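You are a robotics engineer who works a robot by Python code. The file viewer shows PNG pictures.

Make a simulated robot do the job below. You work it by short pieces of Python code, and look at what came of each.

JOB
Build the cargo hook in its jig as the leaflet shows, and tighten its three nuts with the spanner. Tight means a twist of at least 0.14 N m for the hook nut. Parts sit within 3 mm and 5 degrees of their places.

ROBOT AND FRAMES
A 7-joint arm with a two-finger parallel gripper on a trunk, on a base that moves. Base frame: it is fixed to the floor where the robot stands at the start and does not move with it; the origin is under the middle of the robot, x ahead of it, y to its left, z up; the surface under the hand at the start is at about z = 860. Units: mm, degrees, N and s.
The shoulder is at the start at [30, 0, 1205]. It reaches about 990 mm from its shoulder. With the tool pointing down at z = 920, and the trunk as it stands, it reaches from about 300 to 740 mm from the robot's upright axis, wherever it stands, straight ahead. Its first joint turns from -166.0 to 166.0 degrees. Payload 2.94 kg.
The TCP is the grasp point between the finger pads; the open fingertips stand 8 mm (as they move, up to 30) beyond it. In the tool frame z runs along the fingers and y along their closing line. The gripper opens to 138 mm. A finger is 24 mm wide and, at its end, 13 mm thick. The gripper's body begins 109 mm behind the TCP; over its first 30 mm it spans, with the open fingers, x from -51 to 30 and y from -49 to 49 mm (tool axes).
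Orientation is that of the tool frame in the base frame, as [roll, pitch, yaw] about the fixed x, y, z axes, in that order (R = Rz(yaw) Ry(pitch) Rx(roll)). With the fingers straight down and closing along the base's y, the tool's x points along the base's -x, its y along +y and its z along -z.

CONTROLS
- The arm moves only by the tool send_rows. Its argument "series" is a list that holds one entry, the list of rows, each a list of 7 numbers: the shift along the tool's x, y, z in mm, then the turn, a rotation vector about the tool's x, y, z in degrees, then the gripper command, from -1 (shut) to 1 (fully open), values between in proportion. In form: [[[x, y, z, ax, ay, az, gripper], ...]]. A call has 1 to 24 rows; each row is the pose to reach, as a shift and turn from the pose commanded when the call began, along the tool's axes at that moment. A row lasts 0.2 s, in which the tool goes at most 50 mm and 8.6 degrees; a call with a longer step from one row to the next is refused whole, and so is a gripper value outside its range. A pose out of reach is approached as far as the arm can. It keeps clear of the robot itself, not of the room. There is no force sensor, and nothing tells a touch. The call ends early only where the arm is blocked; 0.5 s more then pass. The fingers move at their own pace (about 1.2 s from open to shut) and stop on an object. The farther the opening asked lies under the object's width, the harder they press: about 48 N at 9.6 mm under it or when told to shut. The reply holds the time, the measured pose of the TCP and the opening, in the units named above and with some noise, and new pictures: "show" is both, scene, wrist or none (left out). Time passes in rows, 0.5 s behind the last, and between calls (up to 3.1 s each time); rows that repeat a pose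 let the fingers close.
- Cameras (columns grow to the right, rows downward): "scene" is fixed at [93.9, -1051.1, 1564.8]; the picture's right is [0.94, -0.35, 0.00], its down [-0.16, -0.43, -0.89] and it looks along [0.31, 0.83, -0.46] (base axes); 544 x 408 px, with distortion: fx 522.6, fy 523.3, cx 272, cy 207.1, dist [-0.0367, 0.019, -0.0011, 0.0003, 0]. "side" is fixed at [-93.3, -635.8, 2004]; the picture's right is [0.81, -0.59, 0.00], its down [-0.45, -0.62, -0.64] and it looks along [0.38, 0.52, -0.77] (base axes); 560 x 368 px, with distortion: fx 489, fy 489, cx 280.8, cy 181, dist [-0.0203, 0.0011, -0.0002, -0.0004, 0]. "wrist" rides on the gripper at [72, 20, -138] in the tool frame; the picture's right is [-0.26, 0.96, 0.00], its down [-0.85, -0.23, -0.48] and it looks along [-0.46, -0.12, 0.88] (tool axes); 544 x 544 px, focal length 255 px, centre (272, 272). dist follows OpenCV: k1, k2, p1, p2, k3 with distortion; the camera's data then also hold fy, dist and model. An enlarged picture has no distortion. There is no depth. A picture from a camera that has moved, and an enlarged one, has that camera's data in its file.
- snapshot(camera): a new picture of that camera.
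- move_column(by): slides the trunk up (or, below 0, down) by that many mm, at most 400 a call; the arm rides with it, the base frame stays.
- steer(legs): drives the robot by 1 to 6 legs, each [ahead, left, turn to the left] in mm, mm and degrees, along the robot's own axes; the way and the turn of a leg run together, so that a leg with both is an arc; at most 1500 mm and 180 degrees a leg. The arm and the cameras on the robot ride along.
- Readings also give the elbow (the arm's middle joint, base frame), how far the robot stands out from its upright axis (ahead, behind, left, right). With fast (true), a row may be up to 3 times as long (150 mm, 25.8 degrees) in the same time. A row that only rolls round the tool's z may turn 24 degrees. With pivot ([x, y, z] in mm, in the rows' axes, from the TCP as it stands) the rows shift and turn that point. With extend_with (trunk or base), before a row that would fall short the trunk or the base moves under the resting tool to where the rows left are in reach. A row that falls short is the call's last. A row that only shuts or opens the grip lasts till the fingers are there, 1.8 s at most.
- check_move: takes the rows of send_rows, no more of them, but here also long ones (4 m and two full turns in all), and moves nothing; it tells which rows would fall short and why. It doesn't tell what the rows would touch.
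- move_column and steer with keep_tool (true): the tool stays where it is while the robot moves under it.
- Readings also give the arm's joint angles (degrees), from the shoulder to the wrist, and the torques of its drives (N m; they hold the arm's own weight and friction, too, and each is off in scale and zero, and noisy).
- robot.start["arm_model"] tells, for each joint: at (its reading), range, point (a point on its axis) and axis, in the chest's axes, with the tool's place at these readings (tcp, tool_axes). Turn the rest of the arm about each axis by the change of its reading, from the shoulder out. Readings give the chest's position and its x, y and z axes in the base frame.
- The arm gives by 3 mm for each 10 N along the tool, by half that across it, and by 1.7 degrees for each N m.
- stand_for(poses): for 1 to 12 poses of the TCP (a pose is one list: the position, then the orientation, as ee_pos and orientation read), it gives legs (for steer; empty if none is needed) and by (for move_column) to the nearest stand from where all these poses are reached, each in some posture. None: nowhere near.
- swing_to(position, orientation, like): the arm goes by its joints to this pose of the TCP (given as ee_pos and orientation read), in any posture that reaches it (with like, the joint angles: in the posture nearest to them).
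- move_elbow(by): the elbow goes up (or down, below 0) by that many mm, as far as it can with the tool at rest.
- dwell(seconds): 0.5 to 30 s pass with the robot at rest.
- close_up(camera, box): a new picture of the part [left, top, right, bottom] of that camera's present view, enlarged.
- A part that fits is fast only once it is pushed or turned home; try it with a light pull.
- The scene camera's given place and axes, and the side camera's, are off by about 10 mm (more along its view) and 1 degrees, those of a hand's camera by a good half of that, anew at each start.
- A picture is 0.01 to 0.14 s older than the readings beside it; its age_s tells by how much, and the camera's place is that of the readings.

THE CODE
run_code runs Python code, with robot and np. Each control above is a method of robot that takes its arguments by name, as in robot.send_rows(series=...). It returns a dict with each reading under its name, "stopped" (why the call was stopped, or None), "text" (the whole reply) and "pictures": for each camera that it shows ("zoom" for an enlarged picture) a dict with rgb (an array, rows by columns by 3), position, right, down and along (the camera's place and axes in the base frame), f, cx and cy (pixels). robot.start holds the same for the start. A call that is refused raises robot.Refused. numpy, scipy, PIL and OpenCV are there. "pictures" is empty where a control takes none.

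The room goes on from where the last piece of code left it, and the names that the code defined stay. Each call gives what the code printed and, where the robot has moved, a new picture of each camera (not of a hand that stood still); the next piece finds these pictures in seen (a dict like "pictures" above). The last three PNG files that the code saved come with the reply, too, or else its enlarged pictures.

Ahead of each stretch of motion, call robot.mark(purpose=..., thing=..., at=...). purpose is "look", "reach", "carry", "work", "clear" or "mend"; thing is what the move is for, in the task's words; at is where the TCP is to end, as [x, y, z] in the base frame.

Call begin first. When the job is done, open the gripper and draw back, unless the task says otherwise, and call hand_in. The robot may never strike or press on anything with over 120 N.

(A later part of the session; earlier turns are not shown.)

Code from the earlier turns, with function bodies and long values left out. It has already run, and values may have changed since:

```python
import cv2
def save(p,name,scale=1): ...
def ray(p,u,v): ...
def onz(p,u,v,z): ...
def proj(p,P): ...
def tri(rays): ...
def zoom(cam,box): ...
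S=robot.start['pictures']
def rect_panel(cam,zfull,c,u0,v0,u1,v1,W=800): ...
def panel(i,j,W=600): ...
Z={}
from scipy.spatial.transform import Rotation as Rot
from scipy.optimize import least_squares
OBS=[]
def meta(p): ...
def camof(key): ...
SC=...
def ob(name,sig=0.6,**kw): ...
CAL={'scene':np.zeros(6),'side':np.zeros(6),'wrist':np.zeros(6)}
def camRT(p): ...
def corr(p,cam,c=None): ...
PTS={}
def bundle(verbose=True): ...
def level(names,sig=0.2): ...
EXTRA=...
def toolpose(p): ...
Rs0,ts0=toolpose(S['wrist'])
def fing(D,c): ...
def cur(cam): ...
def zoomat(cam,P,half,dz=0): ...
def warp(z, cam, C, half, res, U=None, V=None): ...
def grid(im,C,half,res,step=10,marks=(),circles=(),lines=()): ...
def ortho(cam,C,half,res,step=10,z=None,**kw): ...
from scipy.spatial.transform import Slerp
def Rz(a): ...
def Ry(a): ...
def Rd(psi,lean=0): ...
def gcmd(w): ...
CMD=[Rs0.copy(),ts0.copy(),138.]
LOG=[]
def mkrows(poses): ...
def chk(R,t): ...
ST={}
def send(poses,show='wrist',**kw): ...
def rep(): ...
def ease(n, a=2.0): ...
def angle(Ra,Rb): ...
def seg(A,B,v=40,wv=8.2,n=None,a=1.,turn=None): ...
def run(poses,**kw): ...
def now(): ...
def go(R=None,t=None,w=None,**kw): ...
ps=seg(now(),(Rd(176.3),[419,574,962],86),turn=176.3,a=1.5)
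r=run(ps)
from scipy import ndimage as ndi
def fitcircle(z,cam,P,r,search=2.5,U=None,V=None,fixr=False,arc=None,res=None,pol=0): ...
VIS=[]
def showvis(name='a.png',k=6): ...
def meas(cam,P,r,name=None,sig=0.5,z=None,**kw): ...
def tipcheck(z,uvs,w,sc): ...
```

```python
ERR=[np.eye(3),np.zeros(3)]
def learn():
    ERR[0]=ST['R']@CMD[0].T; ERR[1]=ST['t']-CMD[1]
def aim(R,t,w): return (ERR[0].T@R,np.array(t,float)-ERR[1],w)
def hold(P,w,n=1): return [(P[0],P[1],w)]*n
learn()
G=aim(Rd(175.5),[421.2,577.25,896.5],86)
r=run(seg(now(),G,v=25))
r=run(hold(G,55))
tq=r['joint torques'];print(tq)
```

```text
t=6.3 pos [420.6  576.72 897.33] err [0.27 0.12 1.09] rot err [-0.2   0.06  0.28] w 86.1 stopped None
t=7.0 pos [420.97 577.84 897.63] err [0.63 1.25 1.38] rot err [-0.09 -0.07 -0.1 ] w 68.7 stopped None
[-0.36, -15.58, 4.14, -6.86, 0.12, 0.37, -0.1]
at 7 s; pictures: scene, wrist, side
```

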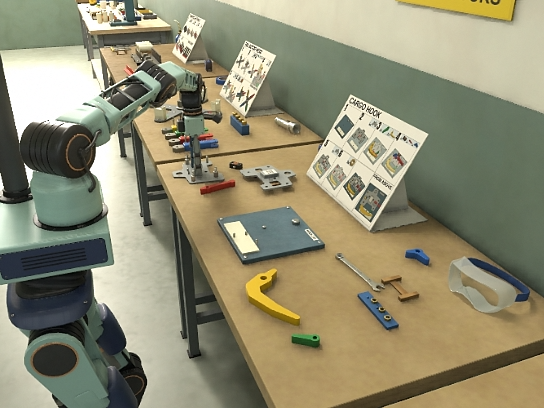

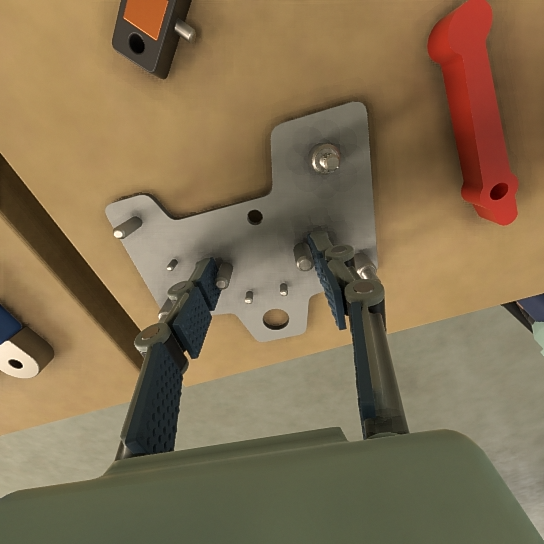

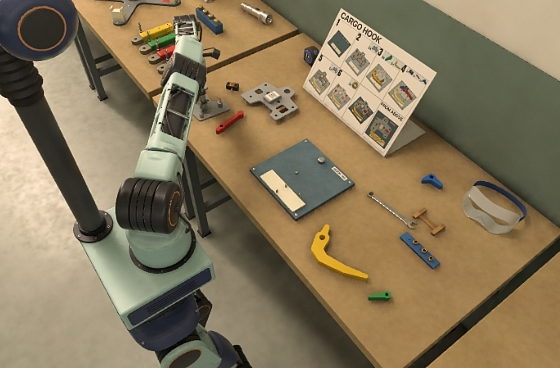

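```python
for L in LOG: print(L['cmd'][1].round(2),L['t'].round(2),L['ee'],L['ori'],Rot.from_matrix(L['R']).as_euler('xyz',degrees=True).round(2),L['q'])
print(ST['pic']['position'],cur('wrist')['position'],seen['wrist']['position'])
for n,r_ in [('red0',5.3),('sw1',3.5)]:
    meas('wrist',PTS[n],r_,n)
hb=meas('wrist',PTS['bpBig0'],11.4);hs=meas('wrist',PTS['bpSm0'],5.5)
for n,r_ in [('bpBig0',11.4),('bpSm0',5.5)]:
    meas('scene',PTS[n],r_)
showvis()
Z['w2_f']=zoom('wrist',[180,190,360,370]);save(Z['w2_f'],'c.png',2.2)
```

```text
[419. 574. 962.] [419.87 574.65 962.26] [419.1 575.9 962.8] [-179.9, 0.2, -3.8] [-179.86    0.25   -3.69] [-45.5, 72.2, 34.7, 37.3, -33.7, 76.6, -110.0]
[420.33 576.6  896.24] [420.6  576.72 897.33] [420.4 577.1 896.4] [179.8, -0.2, -4.4] [179.66  -0.2   -4.23] [-46.7, 78.4, 33.1, 35.1, -34.5, 72.2, -109.7]
[420.33 576.6  896.24] [420.97 577.84 897.63] [420.6 578.9 898.5] [179.9, -0.3, -4.7] [179.79  -0.32  -4.61] [-46.7, 78.2, 33.0, 35.3, -34.4, 72.1, -109.2]
[ 490.4  552.7 1036.1] [ 490.4  552.7 1036.1] [ 490.4  552.7 1036.1]
wrist red0 [420.26 422.98 876.41] r 5.30 shift [-0.83  0.18]
wrist sw1 [553.22 594.13 875.99] r 3.63 shift [-0.8   0.81]
wrist None [362.82 587.67 865.  ] r 11.50 shift [-0.82  0.39]
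wrist None [451.85 572.72 864.91] r 5.44 shift [-0.74  0.63]
scene None [363.49 585.17 865.  ] r 11.45 shift [-0.15 -2.1 ]
scene None [452.32 570.59 864.91] r 5.41 shift [-0.26 -1.49]
at 7 s; pictures: a.png, c.png
```

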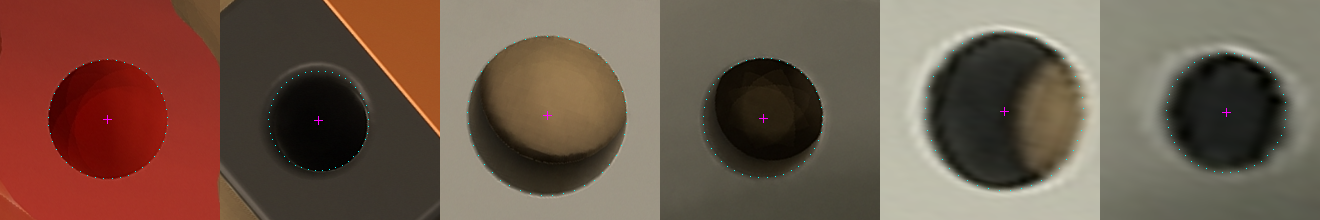

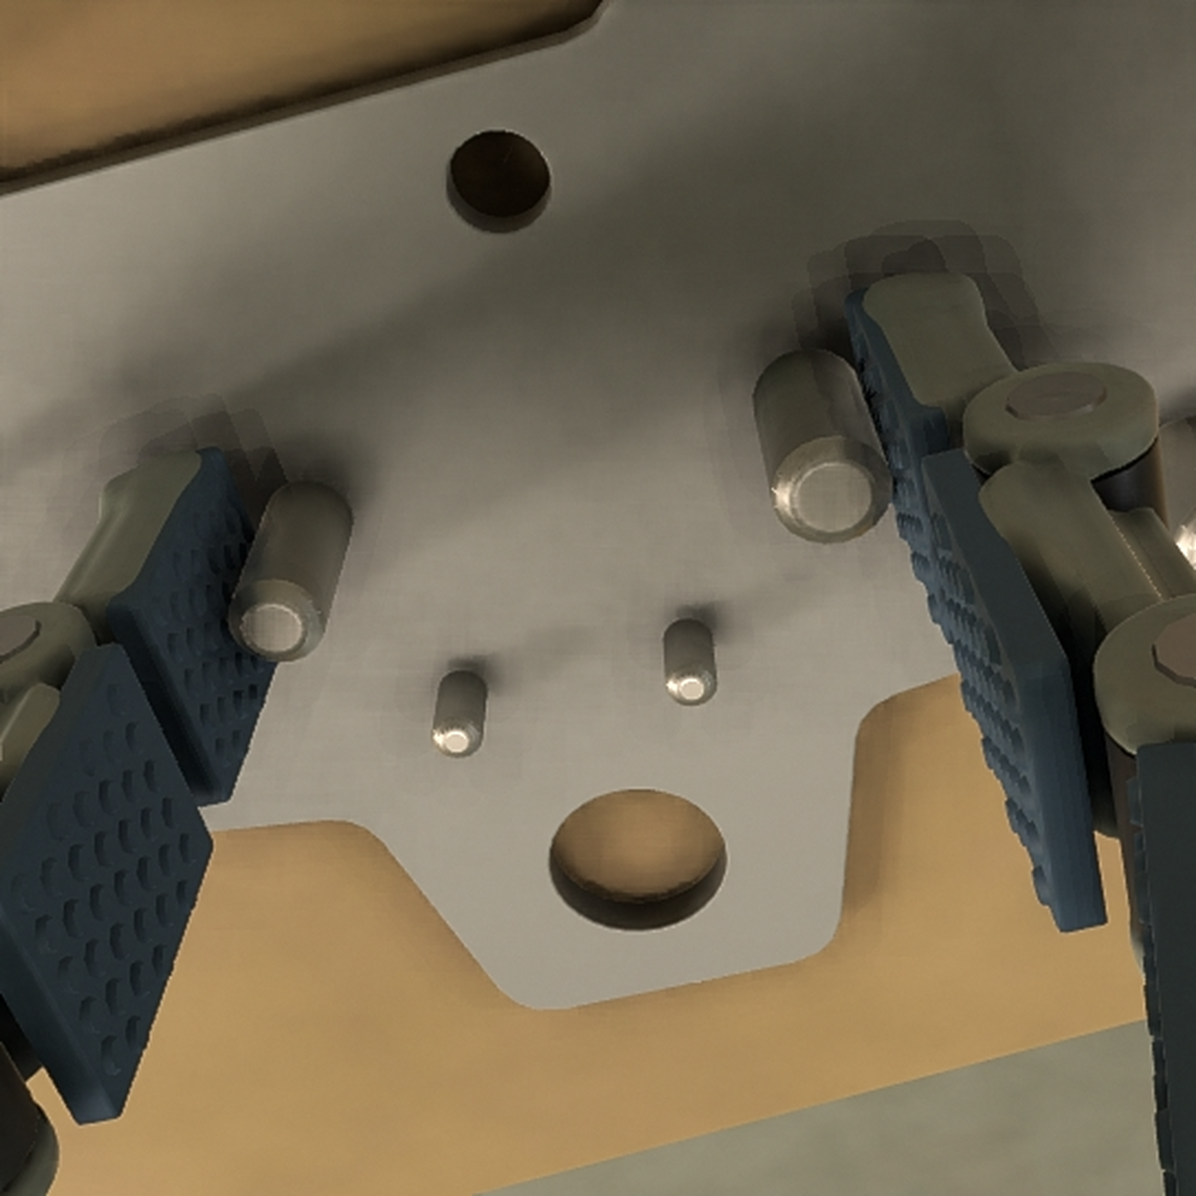

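```python
def flow(wps,v=40,wv=8.2,ov=1,start=None):
    # wps: list of (R,t,w[,dict of seg options]); neighbouring legs overlap by ov rows
    A=now() if start is None else start; A0=A; legs=[];t0=0
    for i,W in enumerate(wps):
        o=dict(v=v,wv=wv); o.update(W[3] if len(W)>3 else {}); k=o.pop('ov',ov)
        B=(W[0],np.array(W[1],float),W[2]); s=seg(A,B,**o)
        if i: t0=max(t0-k,legs[-1][0]+1)
        legs.append((t0,A,s)); t0+=len(s); A=B
    out=[]
    for j in range(max(l[0]+len(l[2]) for l in legs)):
        R,t,w=A0[0].copy(),np.array(A0[1],float),A0[2]
        for s0,A,s in legs:
            if j>=s0:
                q=s[min(j-s0,len(s)-1)]; R=q[0]@A[0].T@R; t=t+q[1]-A[1]; w=w+q[2]-A[2]
        out.append((R,t,w))
    prev=A0
    for q in out:
        assert np.linalg.norm(q[1]-prev[1])<=49.9 and angle(q[0],prev[0])<=8.55,(np.linalg.norm(q[1]-prev[1]),angle(q[0],prev[0]))
        prev=q
    return out
def intool(P): return ST['R'].T@(np.array(P)-ST['t'])
def az(v): return np.degrees(np.arctan2(v[1],v[0]))
def wrap(a): return (a+180)%360-180
def place_pose(a_now,b_now,a_to,b_to,dz):
    # tool pose that takes the part's points a,b (as they lie now) to a_to,b_to, level as now, dz higher
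    d=wrap(az(np.array(b_to)-a_to)-az(np.array(b_now)-a_now)); Q=Rz(d)
    m0=(np.array(a_now)+b_now)/2; m1=(np.array(a_to)+b_to)/2; m1[2]=m0[2]+dz
    return Q@ST['R'],m1+Q@(ST['t']-m0),d
HB,HS=intool(hb),intool(hs); print(HB,HS,np.linalg.norm(HB-HS))
Rp,tp,d=place_pose(hb,hs,PTS['Jbig'],PTS['Jsm'],12); print(d,tp)
ps=flow([(CMD[0],CMD[1]+[0,0,50],55,dict(v=22)),(Rp,tp+[0,0,24],55,dict(a=1.5))],ov=2); print(len(ps))
print(robot.check_move(series=[mkrows(ps[-24:])])['text'])
robot.mark(purpose='carry',thing='base plate',at=[float(x) for x in tp])
r=run(ps); print(r['joint angles'],r['joint torques'])
```

```text
[-58.92976059  -5.2393663   32.27658421] [31.00503186  2.50473269 32.89999349] 90.2697435506287
-175.07014009668063 [533.71235244 115.87314859 909.62594209]
24
every row is in reach
t=12.2 pos [533.86 116.13 935.94] err [0.15 0.26 2.31] rot err [ 0.06 -0.02  0.22] w 68.7 stopped None
[-15.2, 41.6, -3.2, 97.9, 3.8, 40.8, 9.5] [-0.58, -13.17, 0.0, -8.72, -0.16, 0.25, -0.06]
at 12 s; pictures: scene, wrist, side
```

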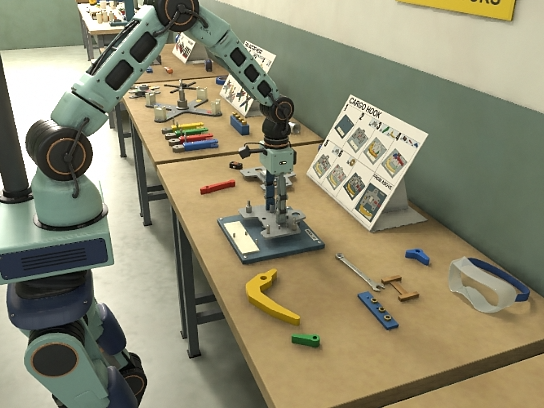

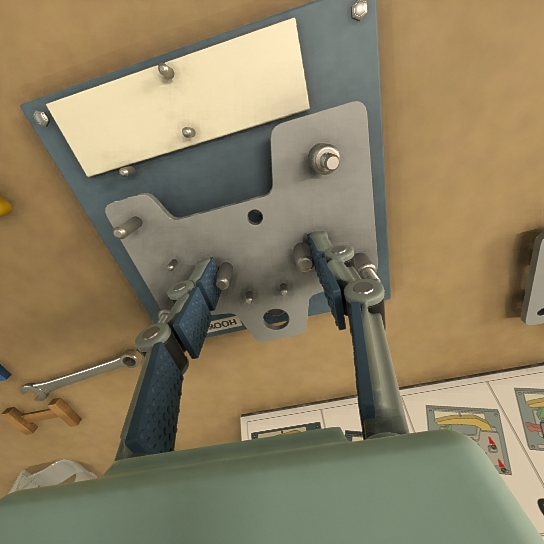

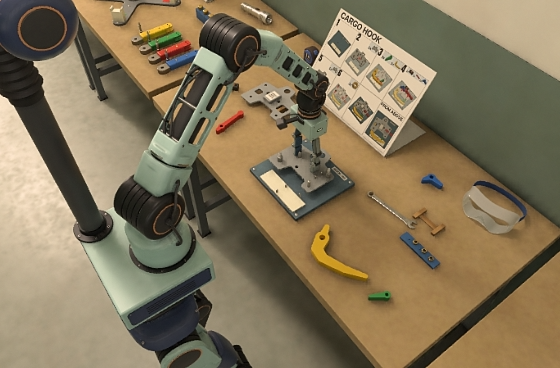

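```python
ZS={}
def patches(cam,names,half=8,res=16,fname='a.png',k=4,P=None):
    ims=[]
    for i,n in enumerate(names):
        C=(PTS[n] if P is None else np.array(P[i],float)).copy(); z=zoomat(cam,C,half+2); ZS[cam,n]=(z,C,half,res)
        im=grid(warp(z,cam,C,half,res),np.zeros(3),half,res,step=2,marks=[(0,0)])
        cv2.putText(im,n,(int(half*res*1.3),int(2*half*res-6)),0,.5,(0,255,255),1); ims.append(im)
    ims+= [np.zeros_like(ims[0])]*(-len(ims)%k if len(ims)>k else 0)
    save(np.vstack([np.hstack(ims[i:i+k]) for i in range(0,len(ims),k)]),fname)
patches('wrist',['P1','P2','P3','P4','B1','B4','ring0','covK'],res=20)
def world(q): return ST['t']+ST['R']@np.array(q)
hb2=meas('wrist',world(HB),11.4);hs2=meas('wrist',world(HS),5.5)
for c in('scene','side'):
    meas(c,world(HB),11.4);meas(c,world(HS),5.5)
showvis('b.png')
```

```text
wrist None [592.55 111.77 903.33] r 11.44 shift [-0.12  0.17]
wrist None [502.62 118.56 903.21] r 5.44 shift [-0.04  0.06]
scene None [591.11 108.83 903.33] r 11.41 shift [-1.56 -2.77]
scene None [501.26 115.96 903.21] r 5.44 shift [-1.4  -2.54]
side None [591.07 110.04 903.33] r 11.46 shift [-1.6  -1.56]
side None [501.38 117.05 903.21] r 5.47 shift [-1.29 -1.45]
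at 12 s; pictures: a.png, b.png
```

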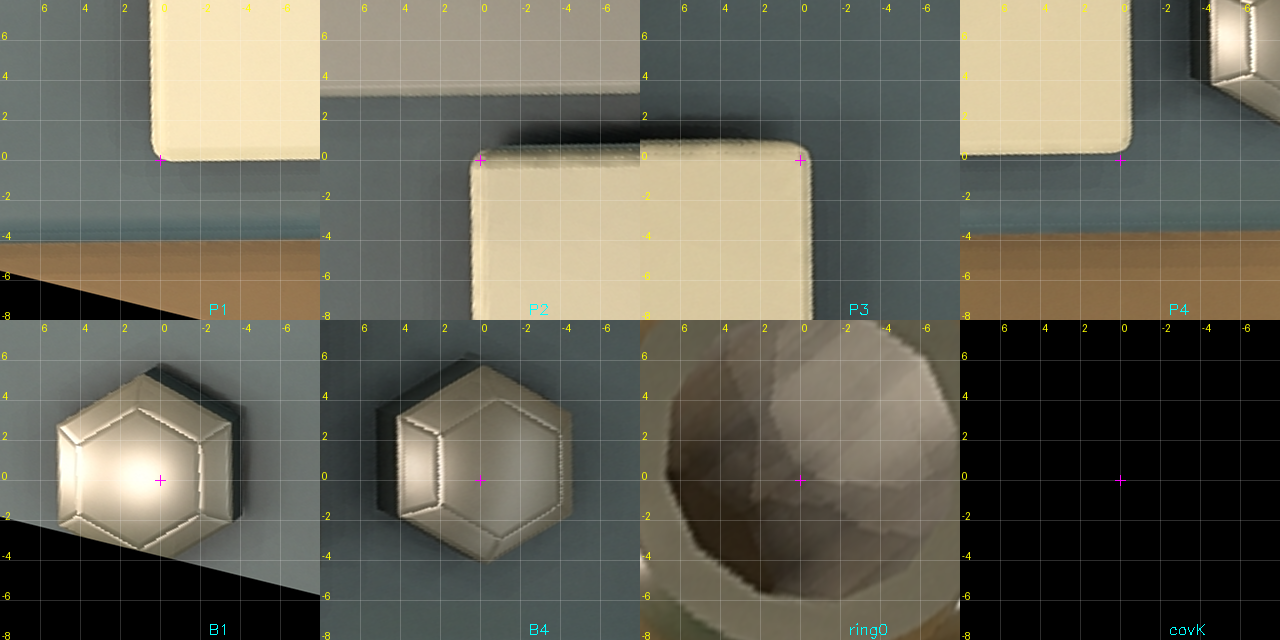

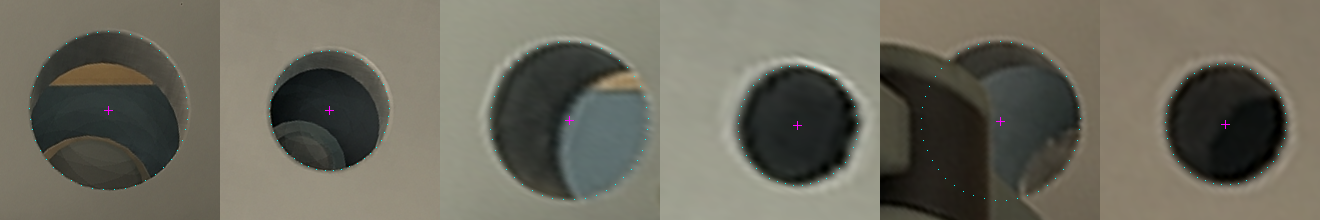

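```python
NUIS={}
def vid(p): return tuple(np.round(p['position'],1))
def corr(p,cam,c=None):
    c=CAL[cam] if c is None else c
    R,t=camRT(p)
    if cam=='wrist' and vid(p) in NUIS:
        n=NUIS[vid(p)]; t0=toolpose(p)[1]; Q=Rot.from_rotvec(np.radians(n[3:])).as_matrix()
        R=Q@R; t=t0+n[:3]+Q@(t-t0)
    R2=R@Rot.from_rotvec(np.radians(c[3:6])).as_matrix(); t2=t+R@c[:3]
    q=dict(p); q['position']=t2;q['right']=R2[:,0];q['down']=R2[:,1];q['along']=R2[:,2]; return q
def truetool(p):
    R,t=toolpose(p); n=NUIS.get(vid(p),np.zeros(6))
    return Rot.from_rotvec(np.radians(n[3:])).as_matrix()@R,t+n[:3]
NS=np.array([.5,.5,.5,.1,.1,.1])
from scipy.sparse import lil_matrix
def bundle(show=(),quiet=False):
    names=sorted({o[2] for o in OBS}); views=sorted({vid(o[1]) for o in OBS if o[0]=='wrist'})
    P0=[]
    for n in names:
        if n in PTS: P0.append(PTS[n]); continue
        rs=[ray(corr(o[1],o[0]),o[3],o[4]) for o in OBS if o[2]==n]
        P0.append(tri(rs)[0] if len(rs)>1 else rs[0][0]+300*rs[0][1])
    cams=['scene','side','wrist']; nv=len(views); o1=18+6*nv
    x0=np.concatenate([np.concatenate([CAL[c] for c in cams]),np.ravel([NUIS.get(v,np.zeros(6)) for v in views]),np.ravel(P0)])
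    ix={n:i for i,n in enumerate(names)}
    RT=[camRT(o[1]) for o in OBS]
    Rs=np.array([a for a,b in RT]);ts=np.array([b for a,b in RT]);ci=np.array([cams.index(o[0]) for o in OBS]);pi=np.array([ix[o[2]] for o in OBS])
    vi=np.array([views.index(vid(o[1])) if o[0]=='wrist' else nv for o in OBS]); T0=np.array([toolpose(o[1])[1] for o in OBS])
    F=np.array([o[1]['f'] for o in OBS]);C=np.array([[o[1]['cx'],o[1]['cy']] for o in OBS]);UV=np.array([o[3:5] for o in OBS]);SG=np.array([o[5] for o in OBS])
    v0=views.index(vid(S['wrist']))
    def rp(x):
        c=x[:18].reshape(3,6);N=np.vstack([x[18:o1].reshape(-1,6),np.zeros(6)]);P=x[o1:].reshape(-1,3)
        dR=Rot.from_rotvec(np.radians(c[:,3:])).as_matrix(); Q=Rot.from_rotvec(np.radians(N[:,3:])).as_matrix()
        W=np.einsum('nji,nj->ni',Q[vi],P[pi]-T0-N[vi,:3])+T0
        q=np.einsum('nji,nj->ni',Rs,W-ts)-c[ci,:3]
        q=np.einsum('nji,nj->ni',dR[ci],q)
        return q[:,:2]/q[:,2:]*F[:,None]+C-UV
    def res(x):
        c=x[:18].reshape(3,6);N=x[18:o1].reshape(-1,6);P=x[o1:].reshape(-1,3)
        r=[(rp(x)/SG[:,None]).ravel(),c[0]/[8,8,14,.8,.8,.8],c[1]/[8,8,14,.8,.8,.8],c[2]/[4,4,6,.5,.5,.5],(N/NS).ravel()]
        D={n:P[i] for n,i in ix.items()}
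        Q=Rot.from_rotvec(np.radians(N[v0,3:])).as_matrix()
        for n in ['T1','T2','T3','T4']: D[n]=Q.T@(D[n]-ts0-N[v0,:3])+ts0
        for f in EXTRA: r.append(np.atleast_1d(f(D,c)))
        return np.concatenate(r)
    s=least_squares(res,x0,loss='soft_l1',f_scale=2.0,x_scale='jac',max_nfev=30)
    sd=np.sqrt(np.diag(np.linalg.pinv(s.jac.T@s.jac)))
    for i,c in enumerate(cams):
        CAL[c]=s.x[6*i:6*i+6].copy()
        if not quiet or c=='wrist': print(c,CAL[c].round(2),'sd',sd[6*i:6*i+6].round(2))
    for i,v in enumerate(views):
        NUIS[v]=s.x[18+6*i:24+6*i].copy()
        if not quiet: print('  view',np.array(v),NUIS[v].round(2))
    for n,i in ix.items(): PTS[n]=s.x[o1+3*i:o1+3+3*i].copy()
    e=rp(s.x); print('rms/sig',np.sqrt(((e/SG[:,None])**2).mean()).round(2))
    for o,ee in zip(OBS,e):
        if np.linalg.norm(ee)/o[5]>3: print('  outlier',o[0],o[2],np.round(o[1]['position']),ee.round(1),round(o[5],2))
    for n in show: print(n,PTS[n].round(2),sd[o1+3*ix[n]:o1+3+3*ix[n]].round(1))
def addpatch(cam,n,dx,dy,sigmm=0.2):
    z,C,_,_=ZS[cam,n]; Q=C+[dx,dy,0]; uv=proj(corr(z,cam),Q)
    OBS.append((cam,meta(z),n,uv[0],uv[1],sigmm*z['f']/np.linalg.norm(Q-z['position'])))
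addpatch('wrist','P1',0.1,0.25,.3);addpatch('wrist','P2',0.0,0.25,.3);addpatch('wrist','P3',0.45,-0.3,.3);addpatch('wrist','P4',0.55,-0.35,.3)
addpatch('wrist','B1',0.85,0.75,.4);addpatch('wrist','B4',0.8,-0.45,.4)
RAD=dict(hook0=8,keep0=4.3,blue0=6.4,red0=5.3,covA=4.6,covB=4.6,covC=4.6,covK=4.5,bpBig0=11.4,bpSm0=5.45)
OBS[:]=[o for o in OBS if not(o[2] in RAD and (o[0]!='wrist' or vid(o[1])==vid(S['wrist'])))]
for n,k in [('hook0','w_h'),('keep0','w_h'),('blue0','w_r'),('red0','w_l'),('covA','w_l'),('covB','w_l'),('covK','w_l')]:
    meas('wrist',PTS[n],RAD[n],n,z=Z[k],sig=.25,search=1.5)
for n in ['hook0','keep0','blue0','red0','covA','covB','covC','covK']:
    for c in('scene','side'):
        if c=='side' and n in('red0',): meas(c,PTS[n],RAD[n],n,z=Z['si_l'],sig=.25,search=1.5)
        else: meas(c,PTS[n],RAD[n],n,sig=.25,search=1.5)
for n in ['bpBig0','bpSm0']:
    meas('scene',PTS[n],RAD[n],n,z=Z['sc_l'],sig=.25);meas('side',PTS[n],RAD[n],n,z=Z['si_l'],sig=.25)
PTS['bpBig1']=world(HB)-[.8,.8,1];PTS['bpSm1']=world(HS)-[.8,.8,1]
for c in ('wrist','scene','side'):
    meas(c,PTS['bpBig1'],11.4,'bpBig1',sig=.25);meas(c,PTS['bpSm1'],5.45,'bpSm1',sig=.25)
showvis('a.png',7)
```

```text
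wrist hook0 [ 420.13 -109.08  876.26] r 8.21 shift [0.31 0.07]
wrist keep0 [ 446.12 -336.04  875.81] r 4.47 shift [0.33 0.08]
wrist blue0 [ 824.39 -132.13  876.43] r 6.33 shift [ 0.82 -0.16]
wrist red0 [421.37 422.79 876.41] r 5.20 shift [ 0.28 -0.01]
wrist covA [580.03 487.5  878.9 ] r 4.53 shift [0.46 0.28]
wrist covB [657.01 508.6  878.92] r 4.52 shift [0.53 0.23]
wrist covK [596.19 358.25 878.9 ] r 4.56 shift [0.58 0.35]
scene hook0 [ 419.78 -109.16  876.26] r 8.27 shift [-0.04 -0.01]
side hook0 [ 419.59 -109.68  876.26] r 8.24 shift [-0.23 -0.52]
scene keep0 [ 445.74 -336.22  875.81] r 4.60 shift [-0.06 -0.1 ]
side keep0 [ 445.41 -336.95  875.81] r 4.54 shift [-0.39 -0.83]
scene blue0 [ 823.13 -132.89  876.43] r 6.46 shift [-0.44 -0.92]
side blue0 [ 822.98 -132.81  876.43] r 6.52 shift [-0.59 -0.84]
scene red0 [421.37 422.67 876.41] r 5.20 shift [ 0.28 -0.12]
side red0 [421.09 422.39 876.41] r 5.22 shift [-0.01 -0.41]
scene covA [579.51 485.88 878.9 ] r 4.51 shift [-0.06 -1.34]
side covA [579.33 486.75 878.9 ] r 4.59 shift [-0.24 -0.47]
scene covB [655.22 508.7  878.92] r 4.34 shift [-1.26  0.33]
side covB [656.12 507.76 878.92] r 4.58 shift [-0.36 -0.61]
scene covC [665.65 357.21 878.9 ] r 4.46 shift [-0.05 -1.39]
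side covC [663.97 359.07 878.9 ] r 4.98 shift [-1.73  0.47]
scene covK [595.16 356.79 878.9 ] r 4.18 shift [-0.45 -1.12]
side covK [595.37 357.59 878.9 ] r 4.56 shift [-0.25 -0.32]
scene bpBig0 [363.6  585.49 865.  ] r 11.43 shift [-0.04 -1.79]
side bpBig0 [363.22 586.2  865.  ] r 11.46 shift [-0.42 -1.08]
scene bpSm0 [452.43 570.3  864.91] r 5.35 shift [-0.15 -1.79]
side bpSm0 [452.29 571.14 864.91] r 5.44 shift [-0.3  -0.94]
wrist bpBig1 [593.35 111.6  902.33] r 11.50 shift [1.48 0.8 ]
wrist bpSm1 [502.89 118.44 902.21] r 5.47 shift [1.02 0.74]
scene bpBig1 [591.83 110.6  902.33] r 11.43 shift [-0.04 -0.21]
scene bpSm1 [501.93 117.76 902.21] r 5.49 shift [0.06 0.07]
side bpBig1 [591.73 110.51 902.33] r 11.48 shift [-0.14 -0.29]
side bpSm1 [501.92 117.73 902.21] r 5.49 shift [0.06 0.03]
at 12 s; pictures: a.png
```

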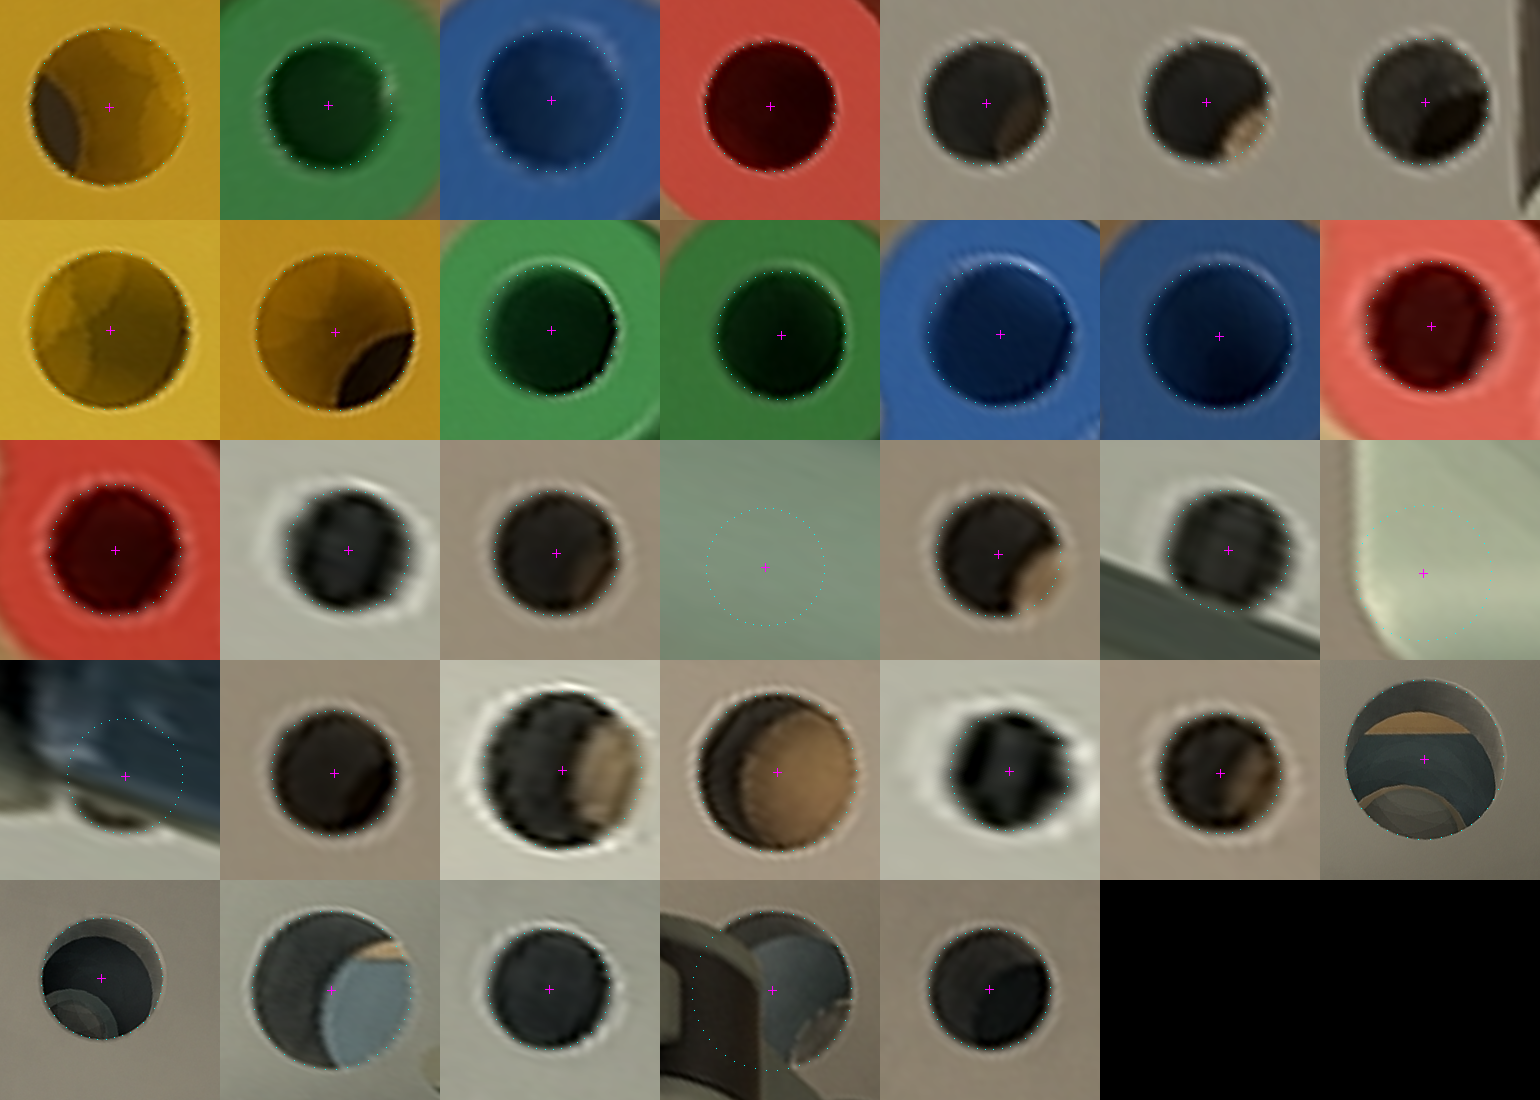

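```python
OBS[:]=[o for o in OBS if (o[0],o[2]) not in [('scene','covB'),('side','covC'),('scene','covK'),('scene','covC')]]
OBS[:]=[(o[0],o[1],o[2],o[3]+.15,o[4]+.45,o[5]) if o[5]==0.6 else o for o in OBS]
for c,n,k in [('scene','covB','sc_l'),('side','covC','si_l'),('scene','covK','sc_l'),('scene','covC','sc_l')]:
    meas(c,PTS[n],4.55,n,z=Z[k],sig=.3,search=2)
EXTRA.append(level(['bpBig1','bpSm1'],.4))
bundle(show=['Jbig','Jsm','bpBig1','bpSm1','bpBig0','bpSm0','hook0','keep0','blue0','red0','covA','covB','covC','covK','P1','B1','bpA0'])
for c,k in [('wrist','w_j'),('side','si_j'),('scene','sc_j')]:
    meas(c,PTS['Jbig'],8.3,z=Z[k],search=1);meas(c,PTS['Jsm'],3.0,z=Z[k],search=.75)
meas('wrist',PTS['Jbig'],8.3,search=1,arc=(-45,60));meas('wrist',PTS['Jsm'],3,search=1,arc=(-100,20))
showvis('a.png',6)
```

```text
scene covB [656.24 506.9  878.92] r 4.46 shift [-0.24 -1.48]
side covC [665.44 357.94 878.9 ] r 4.50 shift [-0.25 -0.67]
scene covK [595.65 356.75 878.9 ] r 4.49 shift [ 0.04 -1.16]
scene covC [665.53 357.2  878.9 ] r 4.32 shift [-0.16 -1.4 ]
scene [-4.87  0.77 -6.16  0.28 -0.11 -0.4 ] sd [2.16 1.79 2.92 0.05 0.08 0.07]
side [-5.98  6.42 -2.2  -0.45 -0.22 -0.71] sd [1.94 1.83 2.85 0.06 0.07 0.08]
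wrist [ 3.52 -6.36 -4.46 -0.42  0.79 -0.48] sd [0.43 0.76 1.31 0.09 0.1  0.09]
  view [ 348.2  121.2 1250.4] [ 0.25  0.43  0.77 -0.04  0.01  0.02]
  view [ 462.4  134.8 1074.4] [-0.09 -0.1  -0.44  0.03 -0.01 -0.03]
  view [ 490.4  552.7 1036.1] [ 0.37 -0.43 -0.19  0.01 -0.   -0.05]
  view [ 491.   549.7 1099.9] [-0.5   0.1  -0.   -0.04  0.03  0.04]
rms/sig 0.41
Jbig [593.25 111.48 884.34] [0.7 0.6 1.6]
Jsm [503.09 118.59 877.43] [0.5 0.5 1.6]
bpBig1 [592.81 111.6  902.18] [0.6 0.5 1.5]
bpSm1 [502.6  118.43 902.18] [0.5 0.4 1.5]
bpBig0 [362.96 587.29 864.46] [0.5 0.5 1.6]
bpSm0 [452.09 572.23 864.47] [0.5 0.5 1.6]
hook0 [ 420.56 -109.47  876.33] [0.7 0.8 1.6]
keep0 [ 446.94 -337.09  876.03] [1.1 1.2 1.6]
blue0 [ 825.37 -131.86  876.29] [1.2 1.  1.6]
red0 [420.95 422.98 876.52] [0.3 0.3 1.5]
covA [579.77 488.26 878.38] [0.5 0.6 1.6]
covB [656.67 509.38 878.41] [0.6 0.7 1.6]
covC [666.38 359.53 878.39] [0.6 0.6 1.6]
covK [596.18 359.01 878.37] [0.5 0.5 1.6]
P1 [402.98 169.11 877.85] [0.4 0.4 1.6]
B1 [407.42 206.41 873.84] [0.4 0.4 1.6]
bpA0 [474.2  520.77 899.24] [0.4 0.4 1.6]
wrist None [594.13 111.71 884.34] r 8.19 shift [0.88 0.23]
wrist None [503.63 118.53 877.43] r 3.55 shift [ 0.54 -0.06]
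side None [594.04 112.06 884.34] r 8.11 shift [0.79 0.59]
side None [503.79 118.74 877.43] r 3.32 shift [0.71 0.14]
scene None [594.   112.4  884.34] r 8.02 shift [0.75 0.92]
scene None [503.33 118.67 877.43] r 3.13 shift [0.25 0.07]
wrist None [594.45 111.13 884.34] r 8.42 shift [ 1.2  -0.34]
wrist None [502.84 119.22 877.43] r 4.11 shift [-0.25  0.62]
at 12 s; pictures: a.png
```

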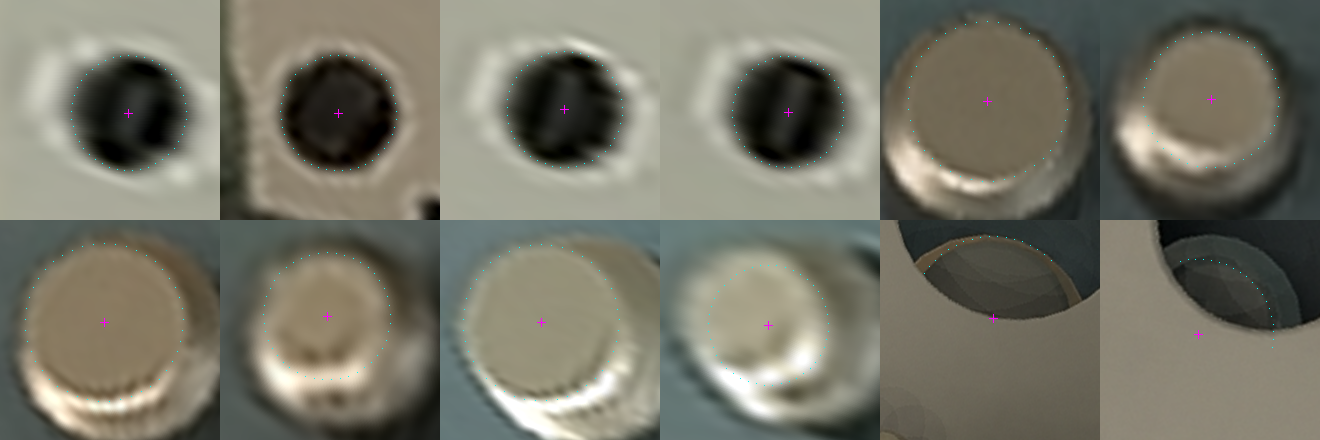

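```python
t1=CMD[1]+[.9,.1,-10]; t2=CMD[1]+[.9,.1,-25.5]
ps=flow([(CMD[0],t1,55,dict(n=2)),(CMD[0],t2,55,dict(n=5))],ov=0)
r=run(ps); print(r['joint torques'],r['ee_pos'])
for c in ('scene','side'):
    meas(c,[503.4,118.6,877.5],5.45,search=1.5)
save(zoomat('scene',[520,110,880],100),'a.png',2.2)
showvis('b.png')
```

```text
t=13.9 pos [535.42 116.84 910.85] err [0.81 0.86 2.73] rot err [-0.01 -0.1   0.43] w 68.7 stopped None
[0.46, -11.33, 0.05, -6.5, 0.1, -0.67, -0.15] [534.9, 116.7, 911.2]
scene None [504.47 120.1  877.5 ] r 5.47 shift [1.07 1.5 ]
side None [504.25 119.2  877.5 ] r 5.51 shift [0.85 0.6 ]
at 14 s; pictures: scene, wrist, side, a.png, b.png
```

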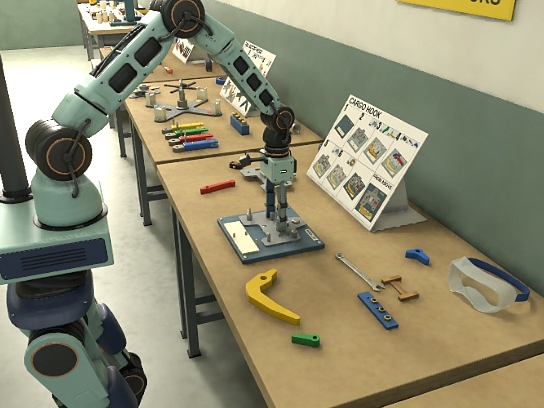

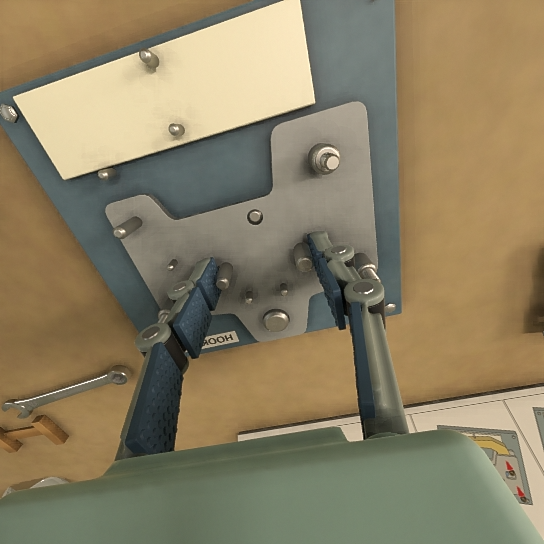

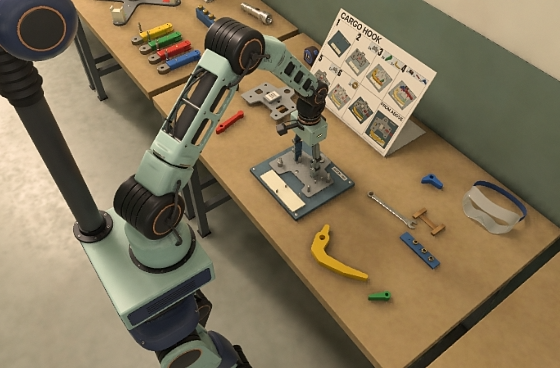

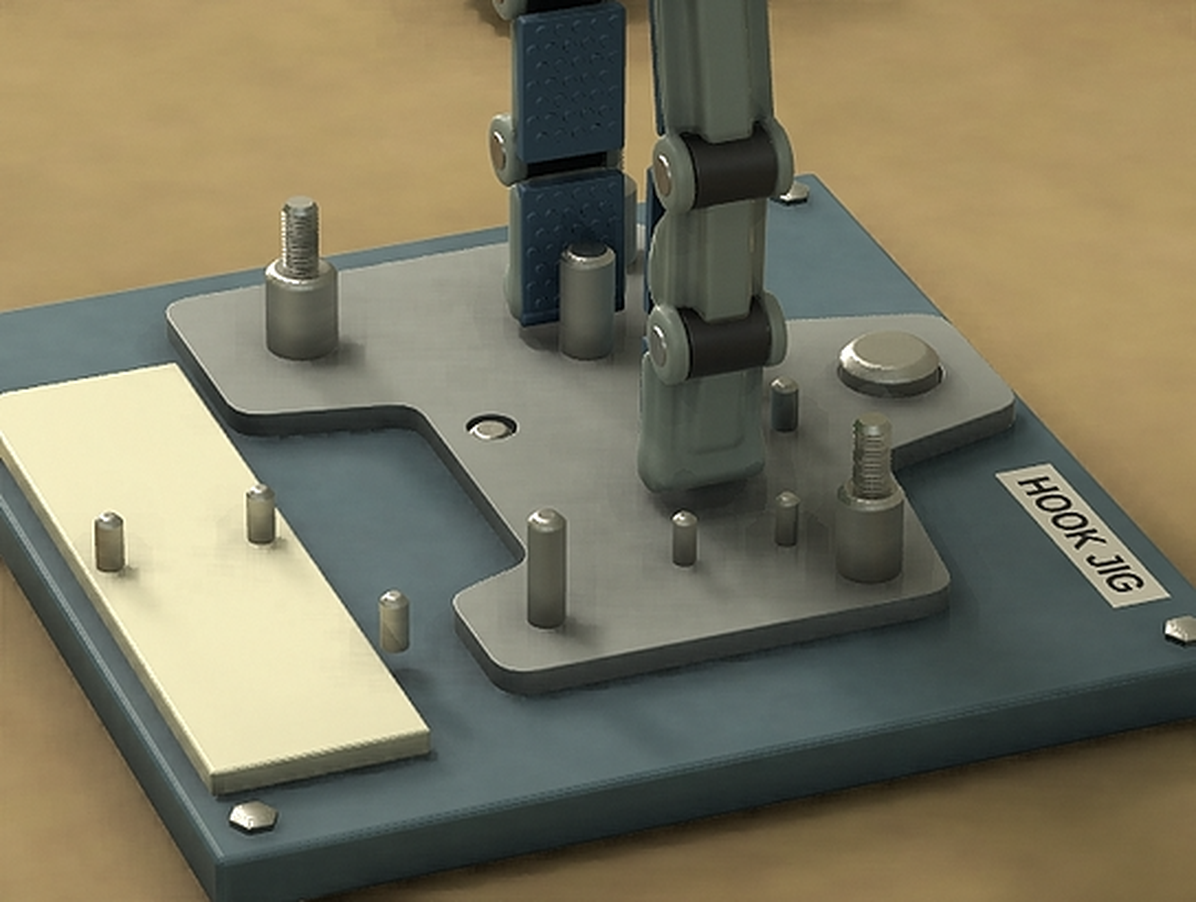

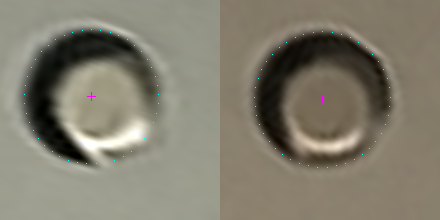

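```python
robot.mark(purpose='clear',thing='base plate',at=[float(x) for x in CMD[1]+[0,0,45]])
ps=hold(now(),84)+flow([(CMD[0],CMD[1]+[0,0,45],84,dict(v=25))],start=(CMD[0],CMD[1],84))
r=run(ps)
# pins of the plate, carried over from the table to the jig
Q=Rz(wrap(az(np.array([503.7,118.6,0])-[593.8,111.6,0])-az(PTS['bpSm0']-PTS['bpBig0'])))
m0=(PTS['bpSm0']+PTS['bpBig0'])/2; m1=np.array([548.8,115.1,878.])
for n in ['A0','B0','C0','K0','L0','R0','S1','S2','W1','W2','Sm0','Big0']:
    PTS['p'+n.rstrip('0')]=m1+Q@(PTS['bp'+n]-m0)
PINS=['pA','pB','pC','pK','pL','pR','pS1','pS2','pW1','pW2','pSm','pBig']
for n in PINS: print(n,PTS[n].round(1))
patches('wrist',PINS,res=16,k=6,fname='a.png');patches('side',PINS,res=16,k=6,fname='b.png');patches('scene',PINS,res=16,k=6,fname='c.png')
```

```text
t=15.4 pos [534.99 116.57 953.3 ] err [0.38 0.59 0.17] rot err [-0.08 -0.2  -0.05] w 84.1 stopped None
pA [477.1 167.9 912.8]
pB [554.7 183.7 912.7]
pC [556.   34.2 912.7]
pK [486.7  38.3 902.5]
pL [535.2 144.8 902.5]
pR [536.   87.  902.7]
pS1 [521.5  50.8 888.5]
pS2 [544.5  50.8 888.6]
pW1 [562.7  97.4 888.8]
pW2 [562.5 125.1 888.8]
pSm [503.7 118.6 878. ]
pBig [593.9 111.6 878. ]
at 15 s; pictures: scene, wrist, side, a.png, b.png, c.png
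```

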